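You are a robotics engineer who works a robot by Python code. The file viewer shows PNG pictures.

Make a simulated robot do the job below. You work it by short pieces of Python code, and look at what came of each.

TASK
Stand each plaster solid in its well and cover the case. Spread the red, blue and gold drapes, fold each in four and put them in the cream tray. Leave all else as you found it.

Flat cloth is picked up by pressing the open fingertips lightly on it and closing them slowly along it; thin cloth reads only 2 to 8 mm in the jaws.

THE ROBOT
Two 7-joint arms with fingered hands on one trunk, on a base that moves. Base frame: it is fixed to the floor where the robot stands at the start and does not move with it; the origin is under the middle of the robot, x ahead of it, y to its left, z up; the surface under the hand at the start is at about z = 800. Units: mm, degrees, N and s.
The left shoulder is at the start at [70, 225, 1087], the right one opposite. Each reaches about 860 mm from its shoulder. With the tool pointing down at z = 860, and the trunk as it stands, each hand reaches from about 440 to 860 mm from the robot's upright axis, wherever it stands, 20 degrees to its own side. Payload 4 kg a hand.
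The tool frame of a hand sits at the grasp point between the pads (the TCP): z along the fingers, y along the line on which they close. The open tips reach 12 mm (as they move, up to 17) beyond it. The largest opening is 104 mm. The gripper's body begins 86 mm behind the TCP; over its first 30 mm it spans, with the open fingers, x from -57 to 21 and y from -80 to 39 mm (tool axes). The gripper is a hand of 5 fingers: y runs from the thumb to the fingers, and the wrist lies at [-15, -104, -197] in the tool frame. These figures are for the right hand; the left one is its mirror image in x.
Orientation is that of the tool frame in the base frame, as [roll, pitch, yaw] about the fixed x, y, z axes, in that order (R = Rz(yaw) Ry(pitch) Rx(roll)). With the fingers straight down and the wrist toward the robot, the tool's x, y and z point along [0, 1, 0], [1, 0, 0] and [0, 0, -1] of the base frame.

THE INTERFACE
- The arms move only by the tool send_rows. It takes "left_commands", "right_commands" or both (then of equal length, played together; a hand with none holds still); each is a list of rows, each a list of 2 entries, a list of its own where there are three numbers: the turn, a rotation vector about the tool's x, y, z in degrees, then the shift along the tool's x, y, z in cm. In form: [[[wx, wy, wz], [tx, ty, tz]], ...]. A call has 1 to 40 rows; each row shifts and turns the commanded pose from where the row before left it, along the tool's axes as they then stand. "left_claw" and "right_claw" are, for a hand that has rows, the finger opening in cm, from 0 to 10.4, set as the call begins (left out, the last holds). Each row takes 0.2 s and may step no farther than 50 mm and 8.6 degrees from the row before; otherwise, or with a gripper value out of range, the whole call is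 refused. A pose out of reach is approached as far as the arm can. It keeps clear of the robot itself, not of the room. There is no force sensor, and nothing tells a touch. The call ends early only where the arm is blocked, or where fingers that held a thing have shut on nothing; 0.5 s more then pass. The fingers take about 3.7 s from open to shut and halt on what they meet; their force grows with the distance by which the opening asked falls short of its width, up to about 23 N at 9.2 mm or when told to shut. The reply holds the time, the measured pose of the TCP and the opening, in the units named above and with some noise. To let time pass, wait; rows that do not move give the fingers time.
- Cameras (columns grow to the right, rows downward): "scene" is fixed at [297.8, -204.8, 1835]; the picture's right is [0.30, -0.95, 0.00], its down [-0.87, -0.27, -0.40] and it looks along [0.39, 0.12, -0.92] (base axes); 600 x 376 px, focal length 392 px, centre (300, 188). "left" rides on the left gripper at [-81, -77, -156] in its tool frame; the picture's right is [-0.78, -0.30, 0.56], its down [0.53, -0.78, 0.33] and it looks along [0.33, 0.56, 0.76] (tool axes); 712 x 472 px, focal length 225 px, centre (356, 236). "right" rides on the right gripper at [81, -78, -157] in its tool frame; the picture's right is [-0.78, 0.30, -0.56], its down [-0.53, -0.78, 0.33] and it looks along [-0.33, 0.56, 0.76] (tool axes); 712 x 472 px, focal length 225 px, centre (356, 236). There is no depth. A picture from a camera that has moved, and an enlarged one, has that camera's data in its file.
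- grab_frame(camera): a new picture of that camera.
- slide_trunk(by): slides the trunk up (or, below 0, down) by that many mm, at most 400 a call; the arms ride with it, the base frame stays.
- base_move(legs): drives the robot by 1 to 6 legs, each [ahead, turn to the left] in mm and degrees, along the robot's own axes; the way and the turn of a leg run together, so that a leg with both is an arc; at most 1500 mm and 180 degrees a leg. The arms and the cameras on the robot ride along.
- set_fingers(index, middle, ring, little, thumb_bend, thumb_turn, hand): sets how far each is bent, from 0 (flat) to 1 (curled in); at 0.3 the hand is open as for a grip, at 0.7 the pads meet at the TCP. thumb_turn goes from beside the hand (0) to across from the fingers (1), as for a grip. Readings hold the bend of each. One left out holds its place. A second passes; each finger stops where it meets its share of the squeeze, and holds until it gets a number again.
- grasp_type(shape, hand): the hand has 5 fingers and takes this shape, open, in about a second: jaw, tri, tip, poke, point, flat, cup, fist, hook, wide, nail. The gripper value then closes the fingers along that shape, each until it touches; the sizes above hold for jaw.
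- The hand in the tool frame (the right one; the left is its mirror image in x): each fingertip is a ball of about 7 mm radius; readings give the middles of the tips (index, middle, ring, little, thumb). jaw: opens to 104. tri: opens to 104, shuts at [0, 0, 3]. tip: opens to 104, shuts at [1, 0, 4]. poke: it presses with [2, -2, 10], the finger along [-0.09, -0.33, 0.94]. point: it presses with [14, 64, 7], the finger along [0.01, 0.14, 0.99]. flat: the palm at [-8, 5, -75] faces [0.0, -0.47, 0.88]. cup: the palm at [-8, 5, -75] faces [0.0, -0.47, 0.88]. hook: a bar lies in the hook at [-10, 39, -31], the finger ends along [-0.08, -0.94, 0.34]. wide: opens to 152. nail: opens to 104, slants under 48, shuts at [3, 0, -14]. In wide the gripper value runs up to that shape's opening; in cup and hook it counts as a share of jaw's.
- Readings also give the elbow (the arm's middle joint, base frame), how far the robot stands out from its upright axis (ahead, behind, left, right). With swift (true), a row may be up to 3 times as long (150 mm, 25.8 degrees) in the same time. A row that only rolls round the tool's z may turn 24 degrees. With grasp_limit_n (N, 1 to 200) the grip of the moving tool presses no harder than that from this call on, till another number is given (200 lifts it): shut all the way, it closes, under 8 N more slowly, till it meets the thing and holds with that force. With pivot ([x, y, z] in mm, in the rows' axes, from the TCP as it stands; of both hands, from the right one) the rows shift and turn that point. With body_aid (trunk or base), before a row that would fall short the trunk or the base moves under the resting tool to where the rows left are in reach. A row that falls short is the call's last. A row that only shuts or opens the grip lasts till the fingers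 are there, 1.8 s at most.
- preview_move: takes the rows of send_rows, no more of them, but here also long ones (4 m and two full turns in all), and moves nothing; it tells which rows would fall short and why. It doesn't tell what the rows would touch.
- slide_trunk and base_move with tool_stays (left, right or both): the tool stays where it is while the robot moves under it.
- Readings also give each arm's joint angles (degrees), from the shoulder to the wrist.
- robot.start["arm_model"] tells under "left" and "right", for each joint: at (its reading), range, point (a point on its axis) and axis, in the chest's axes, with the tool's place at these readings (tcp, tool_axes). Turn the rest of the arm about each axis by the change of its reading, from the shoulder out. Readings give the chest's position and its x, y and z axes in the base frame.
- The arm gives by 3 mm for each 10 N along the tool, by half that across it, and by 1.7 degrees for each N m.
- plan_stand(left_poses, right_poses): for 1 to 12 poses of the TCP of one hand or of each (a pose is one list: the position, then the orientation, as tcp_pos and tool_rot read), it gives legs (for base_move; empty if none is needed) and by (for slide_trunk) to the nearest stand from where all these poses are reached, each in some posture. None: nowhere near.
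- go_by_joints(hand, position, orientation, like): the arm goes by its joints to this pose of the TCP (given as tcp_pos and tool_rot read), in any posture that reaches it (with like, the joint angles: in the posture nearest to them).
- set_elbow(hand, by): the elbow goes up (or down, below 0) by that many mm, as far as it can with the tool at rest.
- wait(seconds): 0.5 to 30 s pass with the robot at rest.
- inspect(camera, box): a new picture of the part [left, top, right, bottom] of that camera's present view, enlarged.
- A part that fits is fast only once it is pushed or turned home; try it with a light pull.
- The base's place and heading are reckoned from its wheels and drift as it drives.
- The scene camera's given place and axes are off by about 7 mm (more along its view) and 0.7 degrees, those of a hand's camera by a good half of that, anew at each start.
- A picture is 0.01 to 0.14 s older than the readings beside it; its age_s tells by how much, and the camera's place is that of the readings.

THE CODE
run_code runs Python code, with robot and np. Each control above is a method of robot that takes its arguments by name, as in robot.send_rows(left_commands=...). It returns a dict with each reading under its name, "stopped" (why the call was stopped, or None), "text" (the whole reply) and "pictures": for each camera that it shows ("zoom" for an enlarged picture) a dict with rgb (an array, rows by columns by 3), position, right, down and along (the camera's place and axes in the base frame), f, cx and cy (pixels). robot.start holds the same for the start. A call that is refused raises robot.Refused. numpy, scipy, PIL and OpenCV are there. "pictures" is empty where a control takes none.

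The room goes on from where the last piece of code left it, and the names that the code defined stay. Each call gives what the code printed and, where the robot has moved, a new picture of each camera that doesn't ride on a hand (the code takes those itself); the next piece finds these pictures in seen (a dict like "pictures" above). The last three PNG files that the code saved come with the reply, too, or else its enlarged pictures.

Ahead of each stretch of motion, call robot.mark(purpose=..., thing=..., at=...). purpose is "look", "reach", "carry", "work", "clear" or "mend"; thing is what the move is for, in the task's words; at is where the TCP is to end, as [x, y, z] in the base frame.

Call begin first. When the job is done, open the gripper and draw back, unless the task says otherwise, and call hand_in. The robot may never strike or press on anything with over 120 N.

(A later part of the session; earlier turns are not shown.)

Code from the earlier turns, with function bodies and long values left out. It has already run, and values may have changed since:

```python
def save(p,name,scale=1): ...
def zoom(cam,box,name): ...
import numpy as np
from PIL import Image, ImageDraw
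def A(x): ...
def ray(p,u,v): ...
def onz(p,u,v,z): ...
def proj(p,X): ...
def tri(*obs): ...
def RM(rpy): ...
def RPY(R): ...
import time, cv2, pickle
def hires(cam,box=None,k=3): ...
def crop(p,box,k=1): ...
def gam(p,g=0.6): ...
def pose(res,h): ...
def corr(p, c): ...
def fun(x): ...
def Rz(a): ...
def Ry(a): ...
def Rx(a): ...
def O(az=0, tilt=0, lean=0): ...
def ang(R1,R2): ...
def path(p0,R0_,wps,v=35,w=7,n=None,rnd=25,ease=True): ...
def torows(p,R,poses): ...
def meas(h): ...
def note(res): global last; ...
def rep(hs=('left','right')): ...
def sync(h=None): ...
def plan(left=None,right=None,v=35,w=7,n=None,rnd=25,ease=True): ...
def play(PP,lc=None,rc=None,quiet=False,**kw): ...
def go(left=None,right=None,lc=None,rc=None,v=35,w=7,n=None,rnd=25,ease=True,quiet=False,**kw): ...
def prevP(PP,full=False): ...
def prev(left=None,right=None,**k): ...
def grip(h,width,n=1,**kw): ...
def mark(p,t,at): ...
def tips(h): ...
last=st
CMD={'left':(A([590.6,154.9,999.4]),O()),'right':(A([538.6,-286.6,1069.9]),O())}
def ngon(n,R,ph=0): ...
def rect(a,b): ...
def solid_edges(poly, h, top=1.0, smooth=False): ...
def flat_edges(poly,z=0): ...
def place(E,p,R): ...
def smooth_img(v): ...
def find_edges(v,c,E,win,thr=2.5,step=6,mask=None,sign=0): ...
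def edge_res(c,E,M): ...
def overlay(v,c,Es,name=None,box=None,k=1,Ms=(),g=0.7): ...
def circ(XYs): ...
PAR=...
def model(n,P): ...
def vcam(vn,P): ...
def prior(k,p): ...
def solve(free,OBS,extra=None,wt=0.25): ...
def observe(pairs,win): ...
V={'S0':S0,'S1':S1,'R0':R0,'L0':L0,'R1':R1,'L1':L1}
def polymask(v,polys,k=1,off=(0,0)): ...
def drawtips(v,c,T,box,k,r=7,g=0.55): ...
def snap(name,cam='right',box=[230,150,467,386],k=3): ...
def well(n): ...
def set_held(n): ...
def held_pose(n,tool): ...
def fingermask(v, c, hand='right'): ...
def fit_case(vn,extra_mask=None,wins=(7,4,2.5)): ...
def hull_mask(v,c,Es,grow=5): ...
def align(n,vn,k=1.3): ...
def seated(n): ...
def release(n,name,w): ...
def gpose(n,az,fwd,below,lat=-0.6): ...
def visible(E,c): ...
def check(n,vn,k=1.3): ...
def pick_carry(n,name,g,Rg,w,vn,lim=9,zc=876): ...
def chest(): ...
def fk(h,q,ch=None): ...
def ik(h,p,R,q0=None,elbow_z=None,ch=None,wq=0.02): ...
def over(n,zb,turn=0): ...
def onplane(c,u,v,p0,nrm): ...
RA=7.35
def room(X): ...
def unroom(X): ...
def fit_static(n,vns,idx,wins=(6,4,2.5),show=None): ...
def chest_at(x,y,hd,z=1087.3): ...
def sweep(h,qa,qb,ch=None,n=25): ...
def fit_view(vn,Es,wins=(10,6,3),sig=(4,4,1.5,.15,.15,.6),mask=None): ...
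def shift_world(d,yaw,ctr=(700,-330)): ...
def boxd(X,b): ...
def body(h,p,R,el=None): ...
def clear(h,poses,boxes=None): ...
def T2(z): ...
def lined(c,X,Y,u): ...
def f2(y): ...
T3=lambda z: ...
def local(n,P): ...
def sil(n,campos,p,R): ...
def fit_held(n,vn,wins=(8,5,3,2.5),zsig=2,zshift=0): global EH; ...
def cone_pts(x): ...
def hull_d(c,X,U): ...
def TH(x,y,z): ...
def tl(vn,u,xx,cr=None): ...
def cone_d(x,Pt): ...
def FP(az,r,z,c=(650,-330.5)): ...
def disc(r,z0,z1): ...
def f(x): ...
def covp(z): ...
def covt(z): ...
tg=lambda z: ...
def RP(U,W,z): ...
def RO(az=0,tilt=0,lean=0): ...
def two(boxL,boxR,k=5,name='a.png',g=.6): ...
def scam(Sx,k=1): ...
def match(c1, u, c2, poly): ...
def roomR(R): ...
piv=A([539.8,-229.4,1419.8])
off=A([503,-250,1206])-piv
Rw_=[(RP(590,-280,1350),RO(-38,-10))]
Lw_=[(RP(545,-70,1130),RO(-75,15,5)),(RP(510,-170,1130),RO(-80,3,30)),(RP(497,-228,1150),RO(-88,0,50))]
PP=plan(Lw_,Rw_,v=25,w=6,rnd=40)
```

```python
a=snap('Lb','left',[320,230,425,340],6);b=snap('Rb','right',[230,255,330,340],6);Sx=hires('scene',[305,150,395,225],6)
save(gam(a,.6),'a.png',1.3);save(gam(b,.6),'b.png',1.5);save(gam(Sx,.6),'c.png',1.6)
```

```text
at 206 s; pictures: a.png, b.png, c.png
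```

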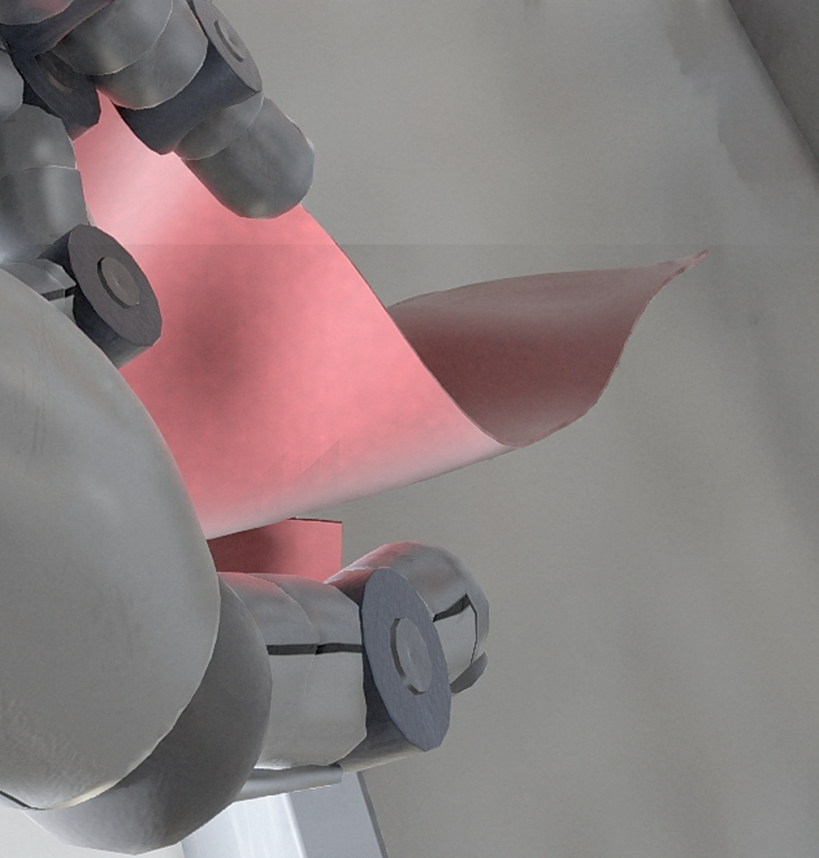

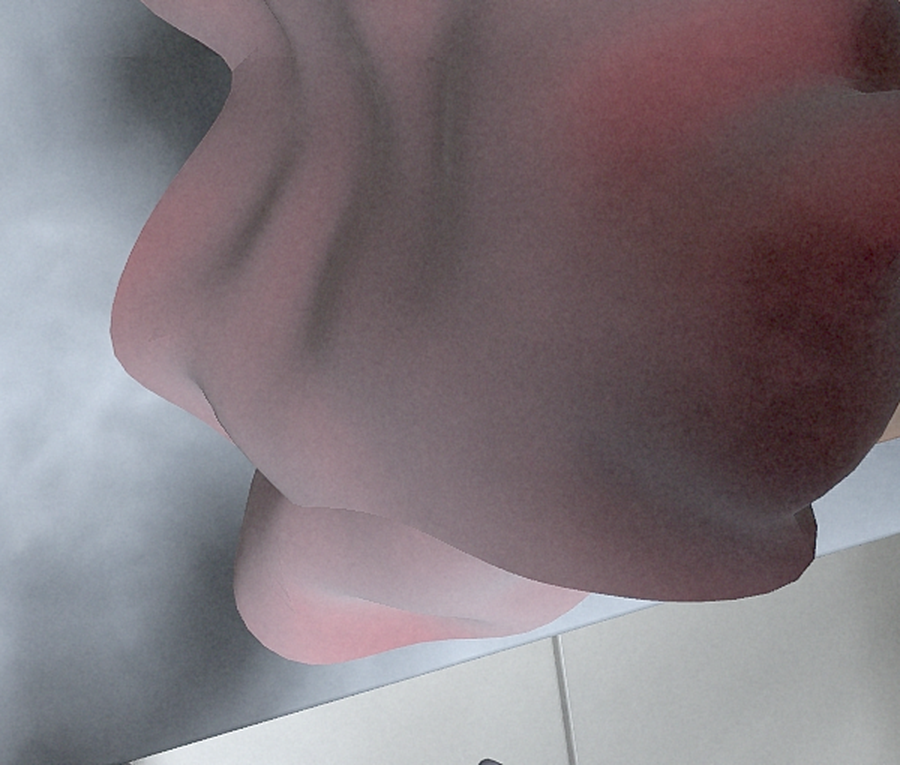

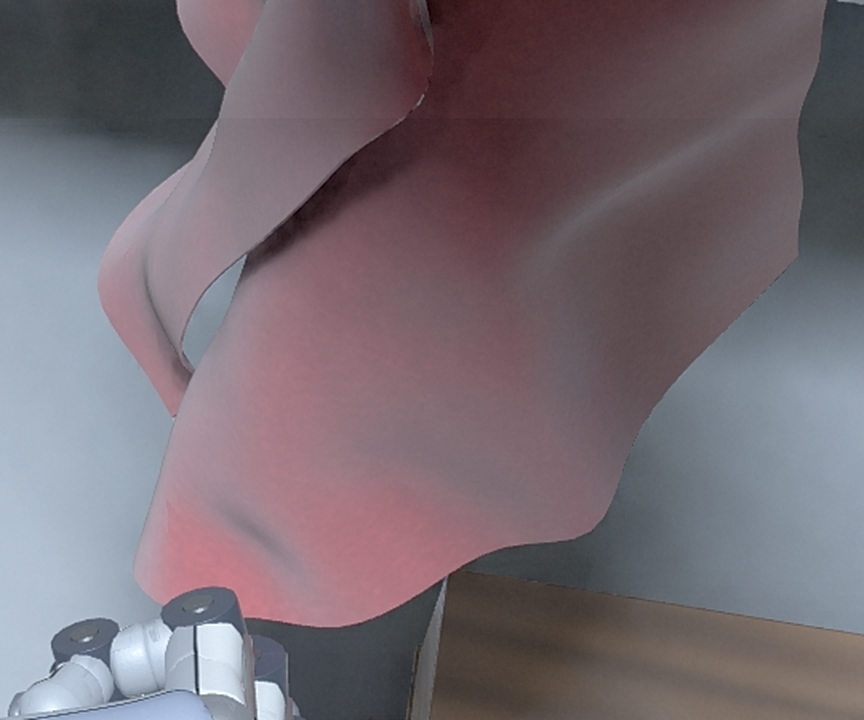

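```python
def full(c,k): H,W=c['rgb'].shape[:2];return crop(c,[0,0,W,H],k)
cL=full(vcam('Lb',PAR),1.3);cR=full(vcam('Rb',PAR),1.5);cS=scam(Sx,1.6)
X,e=tri((cL,342,521),(cS,173,416),(cR,228,435));print('corner',room(X),e)
print('front edge',match(cL,(295,518),cS,[(173,416),(195,375),(181,348),(195,305),(245,255)]))
feR=[(200,385),(228,435),(258,470),(298,505),(360,510),(450,545),(560,587),(700,602),(815,560)]
for u in [(182,350),(200,298),(250,250),(340,165),(420,100)]: print('fe',match(cS,u,cR,feR))
leR=[(228,435),(190,405),(128,373),(111,335),(130,260),(200,150),(232,70)]
for u in [(150,375),(115,320),(99,280),(130,215)]: print('le',match(cS,u,cR,leR))
f2=[(258,470),(240,540),(235,590),(260,635),(320,663),(420,645),(520,635),(590,595)]
for u in [(175,420),(155,490),(135,570),(160,605),(330,627)]: print('fold',match(cS,u,cR,f2))
for u in [(510,448),(440,385),(340,255)]: print('fold L',match(cL,u,cS,[(135,570),(160,605),(250,620),(330,627),(400,607),(480,555),(590,535)]))
print([room(t) for t in tips('left')[[0,4]]])
```

```text
corner [ 567.4 -229.3 1135.5] [2.4, 2.1, 3.5]
front edge (array([ 561. , -231.7, 1144.5]), np.float64(8.4))
fe (array([ 561.5, -230.2, 1177.3]), np.float64(0.2))
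fe (array([ 561.9, -232.2, 1201. ]), np.float64(0.8))
fe (array([ 558.7, -239.9, 1231.5]), np.float64(0.9))
fe (array([ 554. , -252.2, 1278.8]), np.float64(1.1))
fe (array([ 556.5, -262.6, 1300.7]), np.float64(1.0))
le (array([ 572.6, -224. , 1137. ]), np.float64(0.5))
le (array([ 594.1, -214.2, 1112.9]), np.float64(0.2))
le (array([ 589.6, -210.7, 1141.2]), np.float64(0.7))
le (array([ 579.4, -216.6, 1194.7]), np.float64(0.6))
fold (array([ 540.4, -231.3, 1193.3]), np.float64(1.4))
fold (array([ 537.8, -229.4, 1163.6]), np.float64(0.3))
fold (array([ 541.1, -227.2, 1109.8]), np.float64(0.6))
fold (array([ 546.7, -233. , 1076.1]), np.float64(0.5))
fold (array([ 525.6, -267. , 1138. ]), np.float64(0.5))
fold L (array([ 538.9, -226. , 1117.4]), np.float64(7.0))
fold L (array([ 528.7, -233.4, 1126.7]), np.float64(0.6))
fold L (array([ 525.9, -254.1, 1134.3]), np.float64(0.9))
[array([ 500.2, -256.2, 1148.2]), array([ 498.4, -196.5, 1148.2])]
at 206 s; pictures: none, as the robot has not moved
```

```python
def base():
    c,C=chest();return A([c[0],c[1],0]),np.degrees(np.arctan2(C[1,0],C[0,0]))
def setB():
    global B0,BH
    B0,BH=base();print('base room',room(B0),round(BH-RA,1))
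def BP(a,l,z): return B0+Rz(BH)@A([a,l,z])
def BO(az=0,tilt=0,lean=0): return O(az+BH,tilt,lean)
def inB(X): return (A(X)-B0)@Rz(BH)
setB()
Lw_=[(BP(380,-20,1170),BO(-65,0,20)),(BP(430,170,1290),BO(-20,5))]
PP=plan(left=Lw_,v=35,w=7,rnd=50)
if prevP(PP) and clear('left',PP['left'])>10:
    mark('clear','red drape',Lw_[-1][0]);play(PP)
    mark('carry','red drape',RP(-110,-730,1350))
    note(robot.base_move(legs=[[0,-117.5],[280,35]]));sync();rep();setB();print(last['stands out'])
    a=snap('Lb','left',[0,0,712,472],1.5);b=snap('Rb','right',[0,0,712,472],1.5);save(gam(a,.7),'a.png');save(gam(b,.7),'b.png')
```

```text
base room [174.6 -23.1   0. ] -7.4
preview 14 rows: every row is in reach
clearance left {'shelf': (112, 0), 'tray': (102, 8), 'shelf2': (736, 0), 'cover': (254, 0)}
t 209.3 stopped: None
  left [ 606.9  169.7 1290.1] err [0.8 0.4 0.1] 0.4 w 43.9 elb [451.0, 478.0, 1301.0] q [70, 52, -38, 136, 71, -99, 49]
t 216.9 stopped: None
  left [ 323.  -683.1 1290.3] err [0. 0. 0.] 0.0 w 43.9 elb [614.0, -499.0, 1301.0] q [70, 52, -38, 136, 71, -99, 49]
  right [ -46.3 -732.1 1349.3] err [0. 0. 0.] 0.0 w 3.8 elb [-320.0, -569.0, 1498.0] q [127, 48, -94, 116, 95, -104, 95]
base room [  77.4 -282.2    0. ] -92.0
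[500.0, 270.0, 550.0, 520.0]
at 217 s; pictures: scene, a.png, b.png
```

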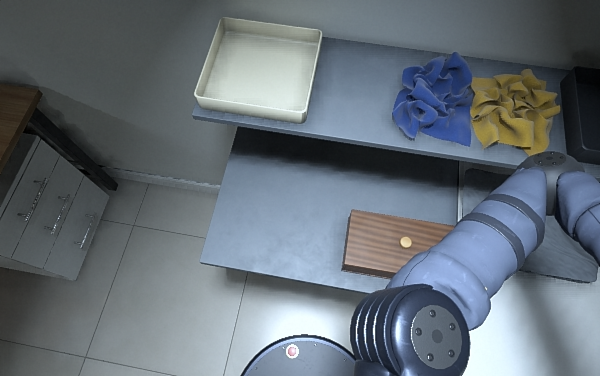

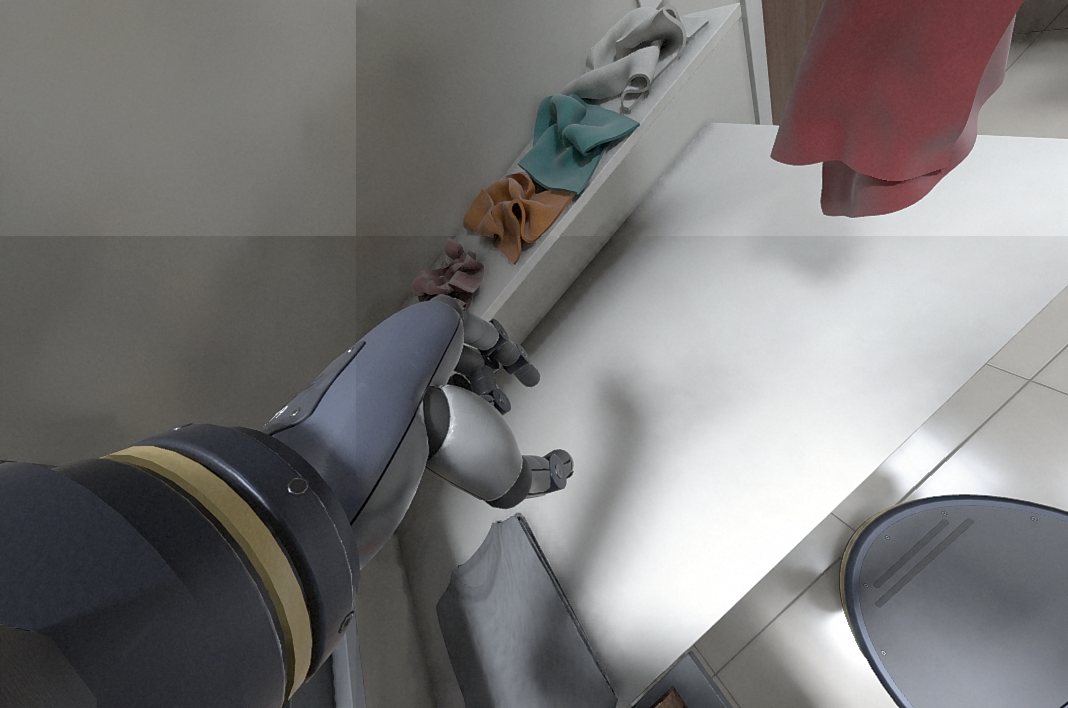

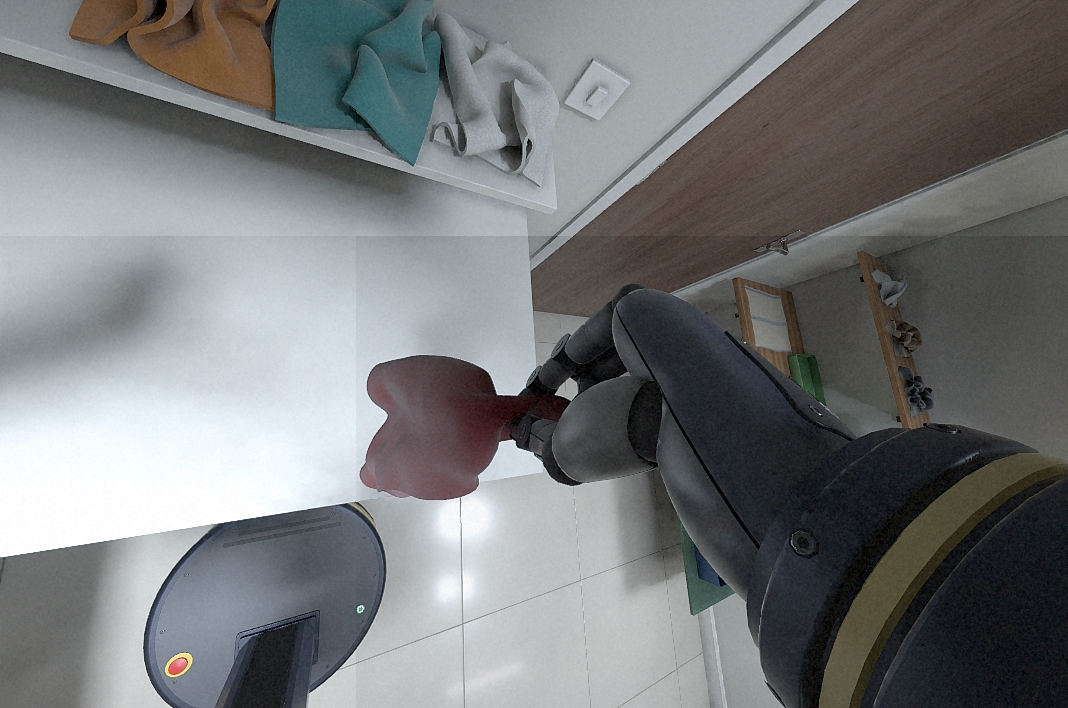

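```python
cL=vcam('Lb',PAR);cR=vcam('Rb',PAR)
for z in (790,800,810):
    print(z,'near',[inB(onz(cR,*u,z))[:2] for u in[(0,556),(540,473)]],[inB(onz(cL,*u,z))[:2] for u in[(1068,283),(694,645)]],'end',[inB(onz(cR,*u,z))[:2] for u in[(527,208),(535,390)]],[inB(onz(cL,*u,z))[:2] for u in[(712,123),(1068,139)]])
X,e=tri((cL,741,4),(cR,556,209));print('shelf2 corner',inB(X),room(X),e)
X,e=tri((cL,639,124),(cR,413,165));print('teal corner',inB(X),room(X),e)
print('shirt',inB(onz(cL,517,514,815)),inB(onz(cL,617,707,815)))
```

```text
790 near [array([320.8, 243.4]), array([ 315.4, -531.5])] [array([ 318.1, -333.1]), array([319.7, 349.2])] end [array([1020. , -546.6]), array([ 512.4, -533. ])] [array([1008. , -546.9]), array([ 424. , -545.2])]
800 near [array([322.4, 238.5]), array([ 317.2, -525.7])] [array([ 318. , -326.1]), array([319.6, 345.8])] end [array([1012.1, -540.6]), array([ 511.5, -527.2])] [array([ 997.5, -536.7]), array([ 422.3, -535. ])]
810 near [array([324.1, 233.6]), array([ 318.9, -519.9])] [array([ 317.9, -319.1]), array([319.5, 342.4])] end [array([1004.1, -534.5]), array([ 510.5, -521.4])] [array([ 986.9, -526.4]), array([ 420.6, -524.8])]
shelf2 corner [ 754.6 -389.8 1137.3] [ -338.2 -1023.   1137.3] [1.7, 1.7]
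teal corner [ 751.7 -177.9 1143.8] [ -126.3 -1027.4  1143.8] [0.4, 0.4]
shirt [659.9 485.1 815. ] [329.4 493.6 815. ]
at 217 s; pictures: none, as the robot has not moved
```

```python
CT=799.2
BOXES={'shelf':([689,-1300,1118],[955,70,1140]),'tray':([706,-170,1140],[923,57,1184]),'shelf2':([-340,-1300,1118],[955,-1020,1200]),'cover':([500,-590,800],[650,-305,906])}
mark('work','red drape',BP(430,-190,815))
note(robot.slide_trunk(by=-170));sync();rep()
R1_=[(BP(625,15,1160),BO(-28,0))]
PPa=plan([(BP(450,270,1080),BO(-45,10))],R1_,v=32)
ok=prevP(PPa) and min(clear('left',PPa['left']),clear('right',PPa['right']))>10
R2_=[(BP(520,-95,985),BO(-25)),(BP(425,-195,818),BO(25))]
ok=ok and prevP({'right':PPa['right']+path(*R1_[0],R2_,v=25)})
if ok:
    play(PPa);go(right=R2_,v=25,rnd=30)
    a=snap('Lb','left',[300,60,712,400],2.4);b=snap('Rb','right',[60,60,460,400],2.4);save(gam(a,.9),'a.png');save(gam(b,.9),'b.png')
```

```text
t 220.0 stopped: None
  left [ 322.8 -682.6 1121.4] err [0. 0. 0.] 0.0 w 43.9 elb [614.0, -499.0, 1132.0] q [70, 52, -38, 136, 71, -99, 49]
  right [ -46.1 -731.4 1180.6] err [0. 0. 0.] 0.0 w 3.8 elb [-320.0, -569.0, 1328.0] q [127, 48, -94, 116, 95, -104, 95]
preview 11 rows: every row is in reach
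clearance left {'shelf': (27, 10), 'tray': (234, 10), 'shelf2': (214, 10), 'cover': (181, 3)}
clearance right {'shelf': (507, 10), 'tray': (848, 10), 'shelf2': (50, 10), 'cover': (568, 10)}
preview 31 rows: every row is in reach
t 222.8 stopped: None
  left [ 424.3 -693.1 1079.5] err [ 0.4 -0.4 -0.5] 0.3 w 43.9 elb [671.0, -345.0, 1149.0] q [40, 80, -22, 124, 98, -63, -5]
  right [ 186.5 -891.7 1158.1] err [ 0.1 -0.9 -1.9] 0.3 w 3.8 elb [-68.0, -657.0, 1330.0] q [116, 2, -100, 66, 80, -93, 88]
t 227.2 stopped: None
  right [ -42.  -710.9  816.2] err [-0.6  0.5 -1.8] 0.1 w 3.8 elb [-369.0, -558.0, 1167.0] q [87, 61, -125, 128, 23, -43, 74]
at 227 s; pictures: scene, a.png, b.png
```

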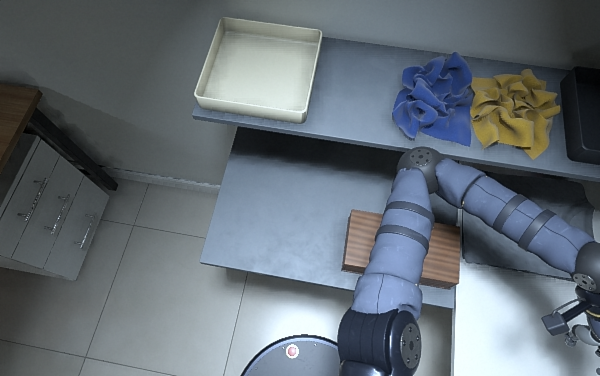

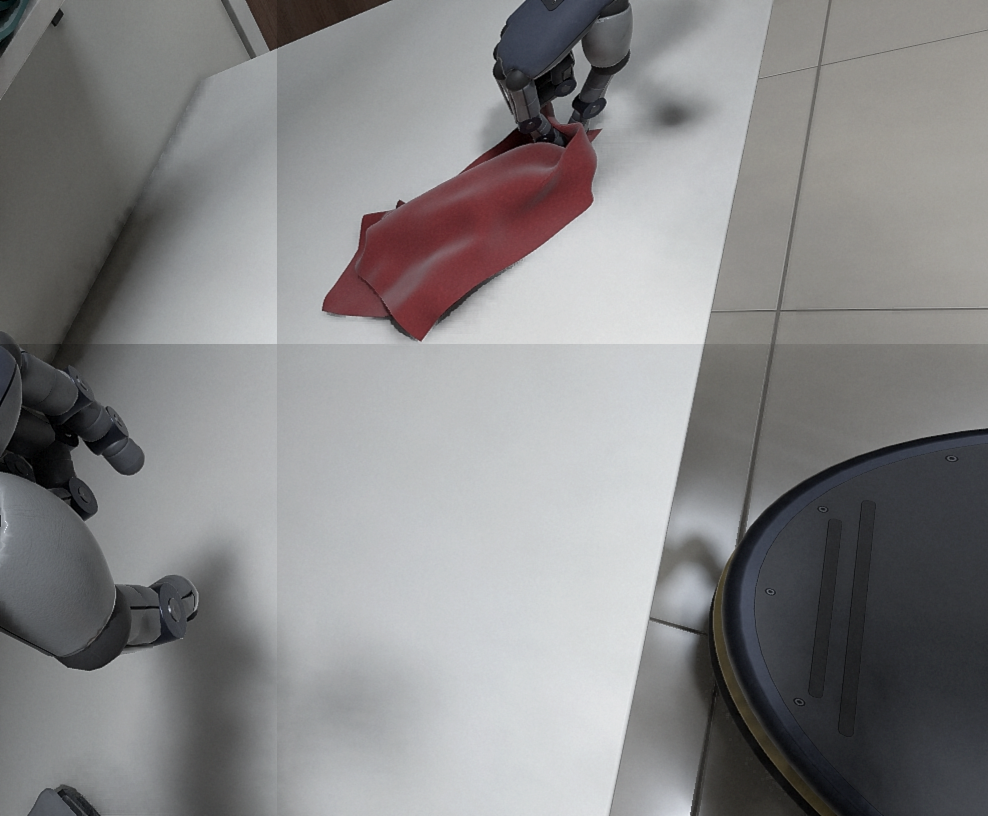

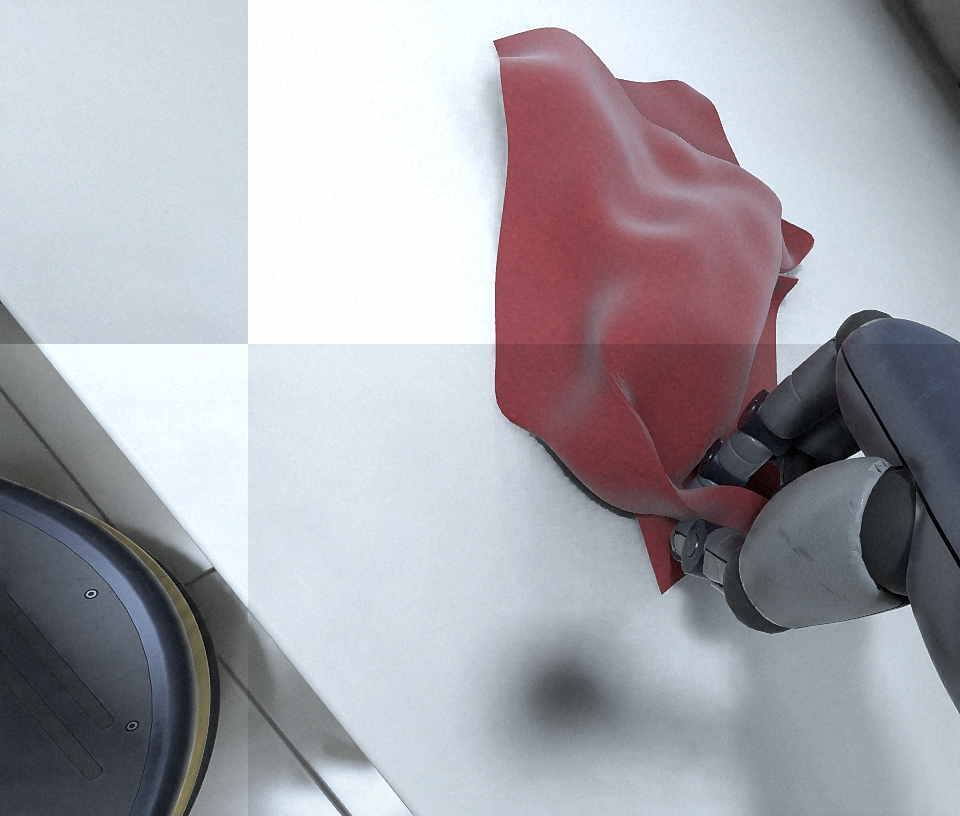

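```python
lib9=r'''
def wide(h,k=2,name=None):
    v=hires(h,None,k);v['tool']=meas(h);name=name or ('Lb' if h=='left' else 'Rb');V[name]=v;PAR['d_'+name]=np.zeros(6);v['tips']=tips(h);return vcam(name,PAR)
def ortho(c,ar=(320,780),lr=(-300,240),z=None,s=1.2,g=.9,to=None):
    z=CT+2 if z is None else z;to=to or (lambda X:B0+X@Rz(BH).T)
    aa=ar[1]-(np.arange(int((ar[1]-ar[0])*s))+.5)/s;ll=lr[1]-(np.arange(int((lr[1]-lr[0])*s))+.5)/s
    X=np.stack([*np.meshgrid(aa,ll,indexing='ij'),np.full((len(aa),len(ll)),z)],-1).reshape(-1,3);Xw=to(X)
    uv=proj(c,Xw)-.5;uv[(Xw-c['position'])@c['along']<10]=-99;uv=uv.reshape(len(aa),len(ll),2).astype(np.float32)
    im=cv2.remap(c['rgb'],uv[...,0],uv[...,1],cv2.INTER_LINEAR);im=np.ascontiguousarray((255*(im/255.)**g).astype(np.uint8))
    for a in range(int(np.ceil(ar[0]/50))*50,ar[1],50):
        y=int((ar[1]-a)*s);cv2.putText(im,str(a),(0,y+4),0,.4,(0,110,0),1,cv2.LINE_AA)
        for l in range(int(np.ceil(lr[0]/50))*50,lr[1],50):
            x=int((lr[1]-l)*s);cv2.drawMarker(im,(x,y),(0,200,0),cv2.MARKER_CROSS,5,1)
    for l in range(int(np.ceil(lr[0]/50))*50,lr[1],50): cv2.putText(im,str(l),(int((lr[1]-l)*s)-12,10),0,.4,(0,110,0),1,cv2.LINE_AA)
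    return im
def maps(ar=(320,780),lr=(-300,240),s=1.2,k=2,z=None,name='a.png',**kw):
    global cL,cR,MP
    cL=wide('left',k);cR=wide('right',k);MP=(ar,lr,s,CT+2 if z is None else z)
    Image.fromarray(np.hstack([ortho(c,ar,lr,z,s,**kw) for c in(cL,cR)])).save(name)
def mp(x,y):
    ar,lr,s,z=MP;w=int((lr[1]-lr[0])*s);return A([ar[1]-y/s,lr[1]-(x%w)/s,z])
def mtri(uL,uR):
    X,e=tri((cL,*proj(cL,BP(*mp(*uL)))),(cR,*proj(cR,BP(*mp(*uR)))));return inB(X),e
def repB(hs=('left','right')):
    for h in hs:
        p,R=meas(h);print(' ',h,'B',inB(p),'err',(p-CMD[h][0])@Rz(BH),'w',last[h+'_width'],'elbow room',room(last[h+'_elbow']).round(),'q',np.round(last[h+'_joint angles']).astype(int).tolist())
'''
open('lib9.py','w').write(lib9);exec(lib9)
maps(ar=(350,750),lr=(-280,120),s=1.6)
```

```text
at 227 s; pictures: a.png
```

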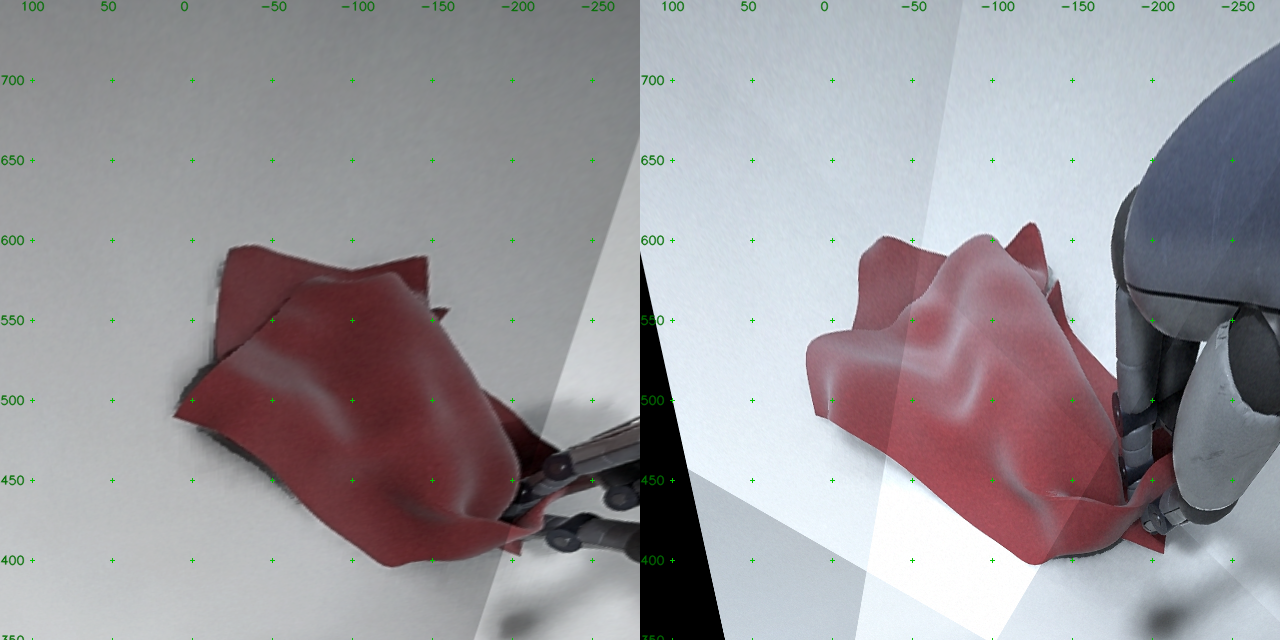

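```python
print(mtri((174,416),(816,415)),mtri((521,555),(1164,553)))
def thumbpose(h,a,l,z,az,tilt=12,op=70):
    R=BO(az,tilt);return (BP(a,l,z)-R@A([0,-(op/2+7.3),3.0]),R)
def tipB(h): return np.array([inB(t) for t in tips(h)[[0,4]]])
mark('reach','red drape',BP(492,-2,808))
W=[thumbpose('left',490,10,880,-72),thumbpose('left',492,-3,814,-75)]
PP=plan(left=W,v=34,rnd=30)
if prevP(PP) and clear('left',PP['left'])>10:
    play(PP,lc=70,quiet=True);repB(['left']);print(tipB('left'))
    go(left=[thumbpose('left',492,-3,806.5,-75)],n=3,quiet=True);repB(['left']);print(tipB('left'))
    maps(ar=(350,750),lr=(-280,120),s=1.6)
```

```text
(array([490.7,  10.6, 800.5]), [0.4, 0.4]) (array([ 404.1, -207.5,  800.1]), [0.8, 0.8])
preview 15 rows: every row is in reach
clearance left {'shelf': (25, 0), 'tray': (233, 0), 'shelf2': (208, 3), 'cover': (194, 7)}
  left B [502.4 -42.2 824.8] err [-0.2  0.2 -0.9] w 67.6 elbow room [ 406. -578.  963.] q [42, 23, -57, 93, 66, -54, -27]
[[513.3 -83.  829.2]
 [492.1  -2.4 812.4]]
  left B [502.4 -42.5 820.7] err [-0.1 -0.1  2.5] w 67.6 elbow room [ 406. -577.  961.] q [42, 23, -57, 93, 66, -53, -27]
[[513.5 -83.3 825. ]
 [492.1  -2.8 808.4]]
at 232 s; pictures: scene, a.png
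```

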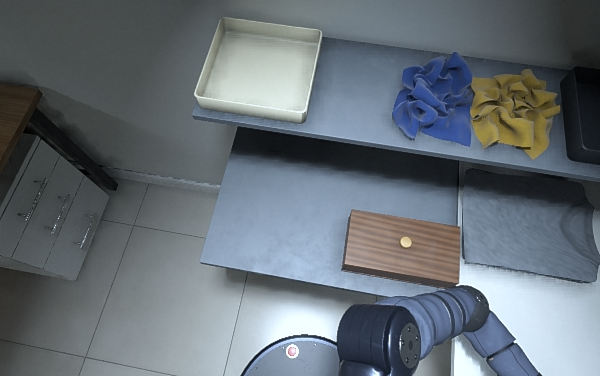

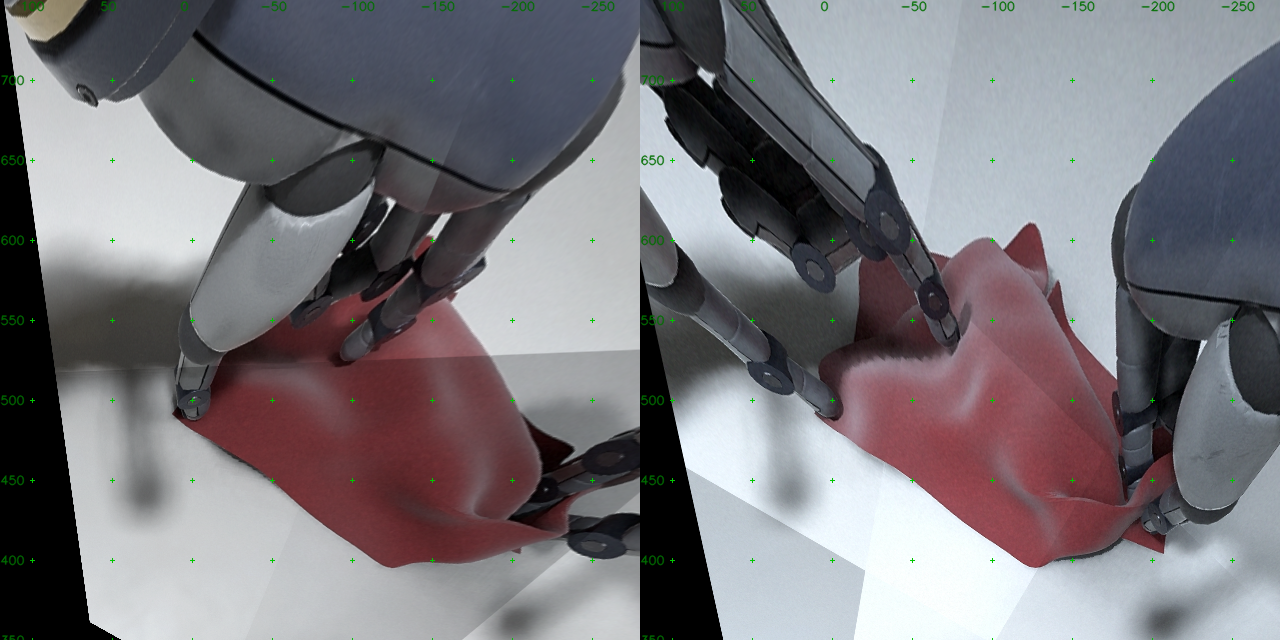

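```python
import inspect as _i
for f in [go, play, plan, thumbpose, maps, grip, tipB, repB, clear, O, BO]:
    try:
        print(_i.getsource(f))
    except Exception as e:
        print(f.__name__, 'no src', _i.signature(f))
repB()
```

```text
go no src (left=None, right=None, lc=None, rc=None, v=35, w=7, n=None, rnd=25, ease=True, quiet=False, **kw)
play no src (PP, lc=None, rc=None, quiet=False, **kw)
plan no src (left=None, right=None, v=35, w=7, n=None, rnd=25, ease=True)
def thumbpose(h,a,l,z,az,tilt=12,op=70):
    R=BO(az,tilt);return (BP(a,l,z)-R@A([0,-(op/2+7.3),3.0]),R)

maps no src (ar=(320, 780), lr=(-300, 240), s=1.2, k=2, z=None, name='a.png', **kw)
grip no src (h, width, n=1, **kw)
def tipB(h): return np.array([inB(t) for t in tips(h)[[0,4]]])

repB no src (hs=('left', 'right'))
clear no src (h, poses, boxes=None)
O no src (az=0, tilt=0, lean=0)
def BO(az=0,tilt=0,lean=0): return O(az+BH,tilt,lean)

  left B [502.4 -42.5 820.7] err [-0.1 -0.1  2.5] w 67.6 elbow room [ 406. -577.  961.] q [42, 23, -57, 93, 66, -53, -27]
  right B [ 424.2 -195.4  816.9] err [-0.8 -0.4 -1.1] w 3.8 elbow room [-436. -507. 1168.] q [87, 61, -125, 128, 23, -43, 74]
at 232 s; pictures: none, as the robot has not moved
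```

```python
maps()
wide('left')
```

```text
at 232 s; pictures: a.png
```

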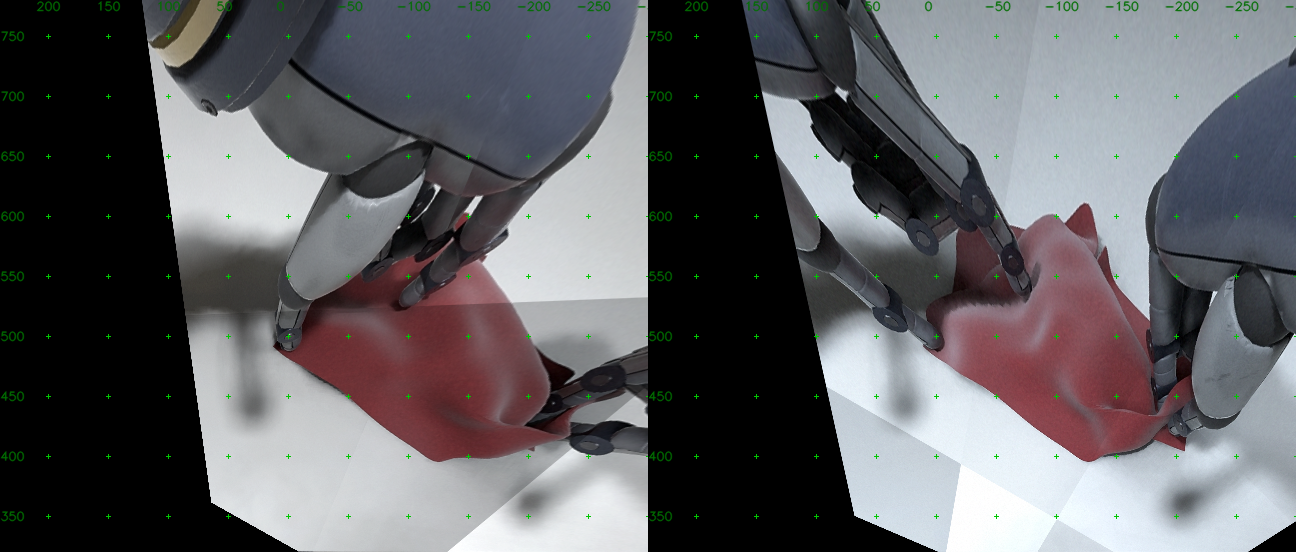

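```python
from PIL import Image
a=robot.grab_frame(camera='left')['pictures']['left']['rgb']; b=robot.grab_frame(camera='right')['pictures']['right']['rgb']
Image.fromarray(np.hstack([a,b])).save('b.png')
print(tipB('left'),tipB('right'))
```

```text
[[513.5 -83.3 825. ]
 [492.1  -2.8 808.4]] [[ 430.5 -190.3  813.9]
 [ 418.1 -198.9  814.2]]
at 232 s; pictures: b.png
```

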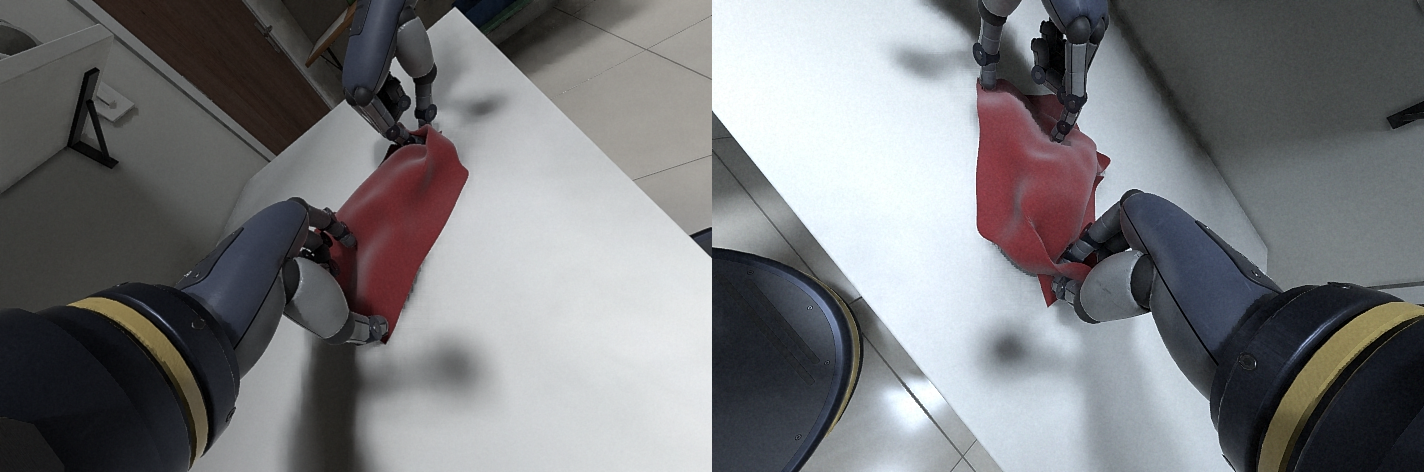

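```python
p,R=thumbpose('left',408,42,807.3,-68)
print(clear('left',[(p,R)]))
mark('work','red drape',p)
go(left=[(p,R)],v=14)
repB(); maps()
```

```text
clearance left {'shelf': (218, 0), 'tray': (411, 0), 'shelf2': (327, 0), 'cover': (14, 0)}
14
t 233.7 stopped: None
  left [ 155.8 -690.9  820.8] err [-1.   0.1  1.8] 0.3 w 67.9 elb [532.0, -449.0, 949.0] q [30, 35, -55, 115, 52, -52, -10]
  left B [423.1   3.3 820.8] err [-0.2 -0.9  1.8] w 67.9 elbow room [ 470. -513.  949.] q [30, 35, -55, 115, 52, -52, -10]
  right B [ 424.4 -195.3  816.8] err [-0.6 -0.3 -1.2] w 3.8 elbow room [-436. -507. 1168.] q [87, 61, -125, 128, 23, -43, 74]
at 234 s; pictures: scene, a.png
```

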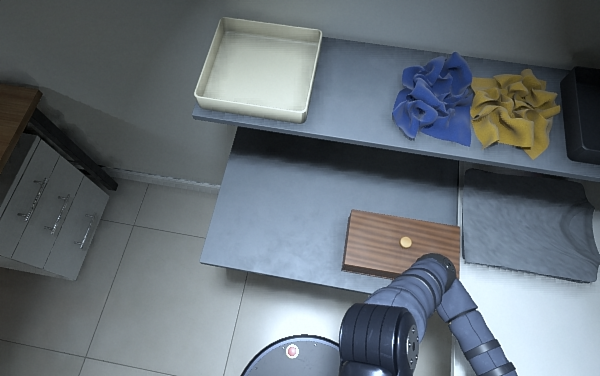

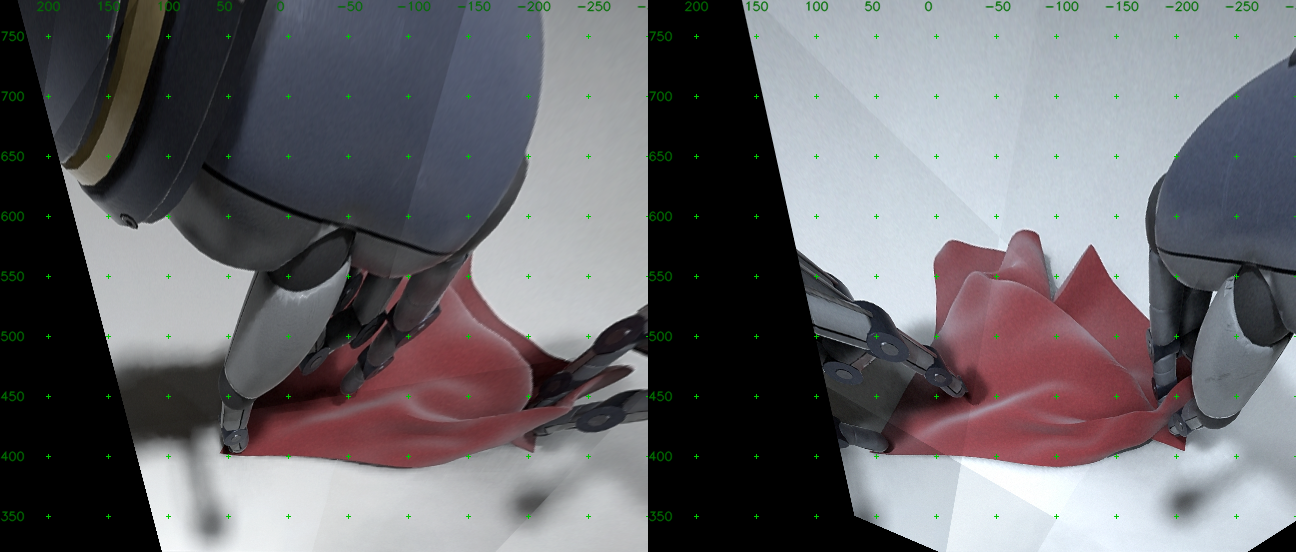

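```python
p1,R1=thumbpose('right',416,-202,807.3,28,12,4)
p2,R2=thumbpose('right',408,-226,807.3,38,12,70)
mark('work','red drape',p2)
go(right=[(p1,R1)],n=3)
print(tipB('right'))
go(right=[(p2,R2)],n=12,ease=False,rc=70)
repB(); print(tipB('right')); maps()
```

```text
t 234.8 stopped: None
  right [ -44.2 -709.   813.4] err [0.4 1.2 1.2] 0.3 w 3.8 elb [-391.0, -520.0, 1142.0] q [75, 68, -120, 129, -4, -37, 84]
[[ 428.8 -192.   812.1]
 [ 417.1 -201.   809.3]]
t 237.7 stopped: None
  right [ -45.7 -725.5  820.3] err [0.2 1.5 1.3] 0.5 w 72.2 elb [-390.0, -525.0, 1162.0] q [84, 68, -125, 123, 6, -23, 72]
  left B [422.1   3.9 820.8] err [-1.1 -0.4  1.8] w 67.7 elbow room [ 470. -513.  949.] q [30, 35, -55, 115, 52, -52, -10]
  right B [ 438.6 -200.6  820.3] err [-1.5  0.3  1.3] w 72.2 elbow room [-454. -471. 1162.] q [84, 68, -125, 123, 6, -23, 72]
[[ 471.8 -175.   824.3]
 [ 398.7 -225.4  809.1]]
at 238 s; pictures: scene, a.png
```

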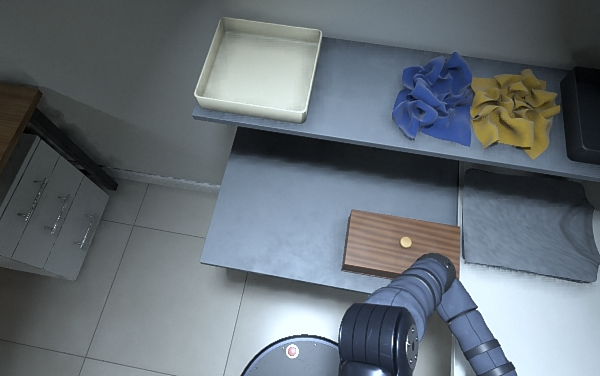

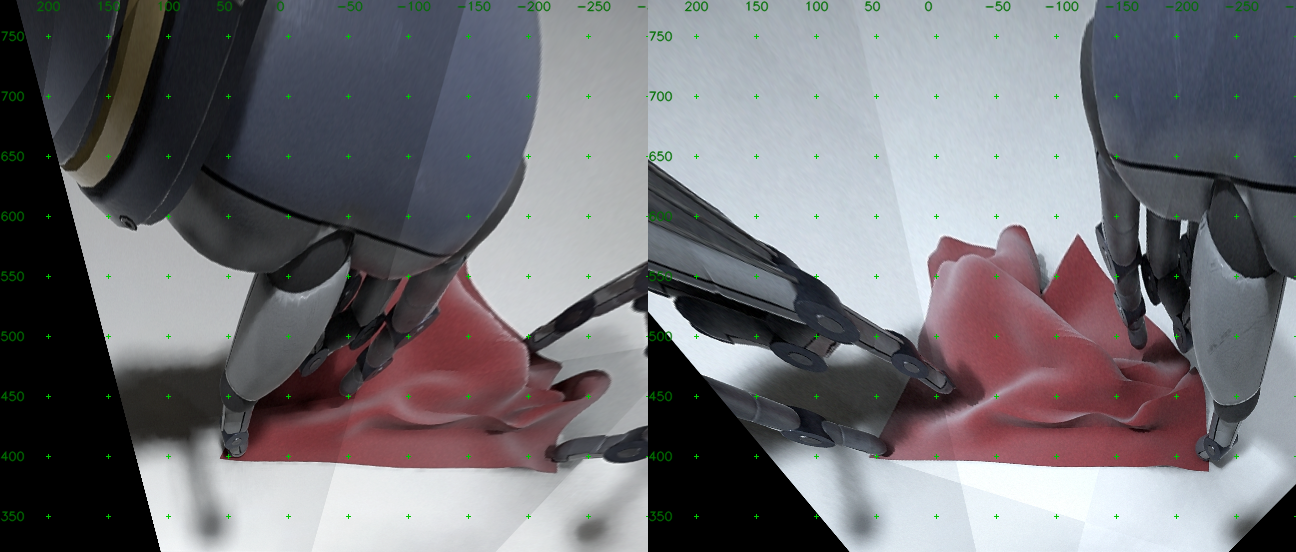

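```python
c=hires('right',[200,40,500,300],4)
save(gam(c,0.7),'b.png')
c2=hires('left',[280,90,540,360],4)
save(gam(c2,0.7),'c.png')
print(c['position'],inB(c['position']),inB(c2['position']))
```

```text
[ -60.5 -591.8  958.9] [ 304.1 -202.8  958.9] [307.3  74.7 956.9]
at 238 s; pictures: b.png, c.png
```

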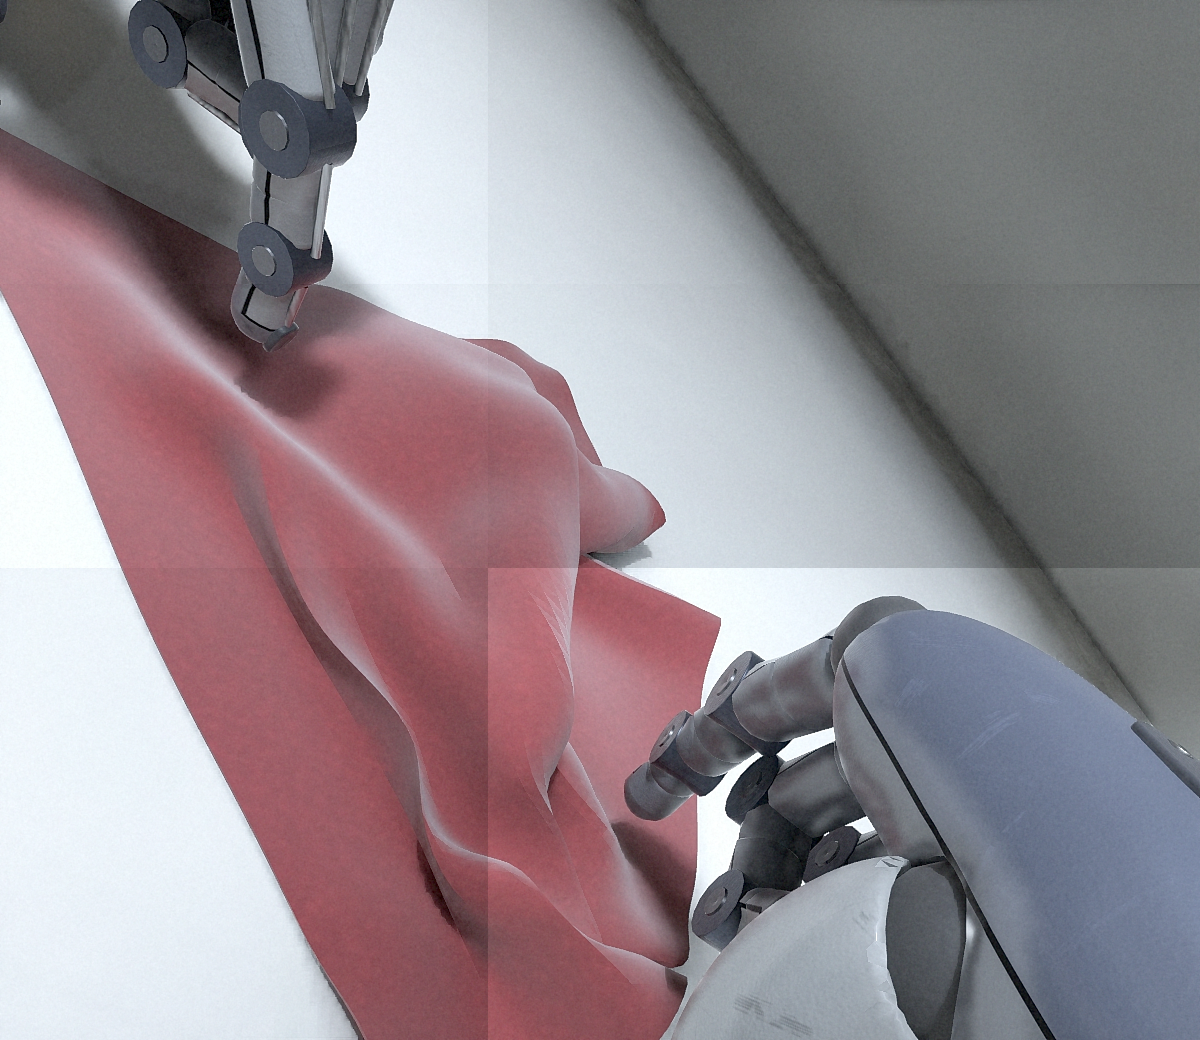

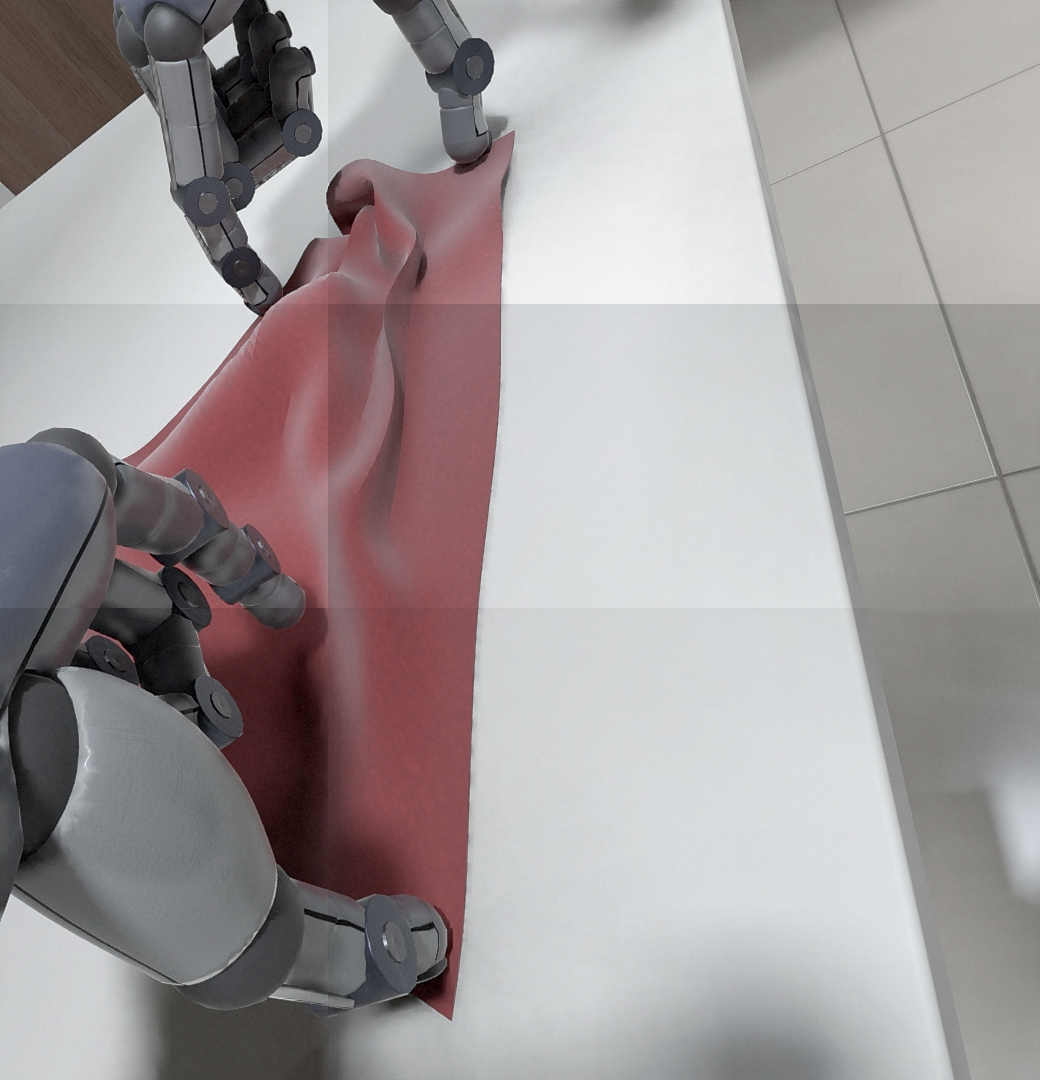

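```python
cR0=c
p0,R0=thumbpose('right',415,-224,845,38,12,70)
p1,R1=thumbpose('right',560,-130,845,30,12,70)
mark('reach','red drape',thumbpose('right',566,-124,807.3,30,12,70)[0])
go(right=[(p0,R0),(p1,R1)],v=30)
repB(); maps()
c=hires('right',[200,140,500,400],4); save(gam(c,0.7),'b.png')
```

```text
t 240.5 stopped: None
  right [  59.7 -872.8  855.8] err [ 0.2  0.1 -0.9] 0.3 w 71.0 elb [-277.0, -642.0, 1179.0] q [91, 40, -120, 100, 29, -28, 75]
  left B [422.5   4.  820.8] err [-0.7 -0.2  1.8] w 67.9 elbow room [ 471. -514.  948.] q [30, 35, -55, 115, 52, -53, -10]
  right B [ 595.2 -109.4  855.8] err [-0.1  0.2 -0.9] w 71.0 elbow room [-357. -601. 1179.] q [91, 40, -120, 100, 29, -28, 75]
at 241 s; pictures: scene, a.png, b.png
```

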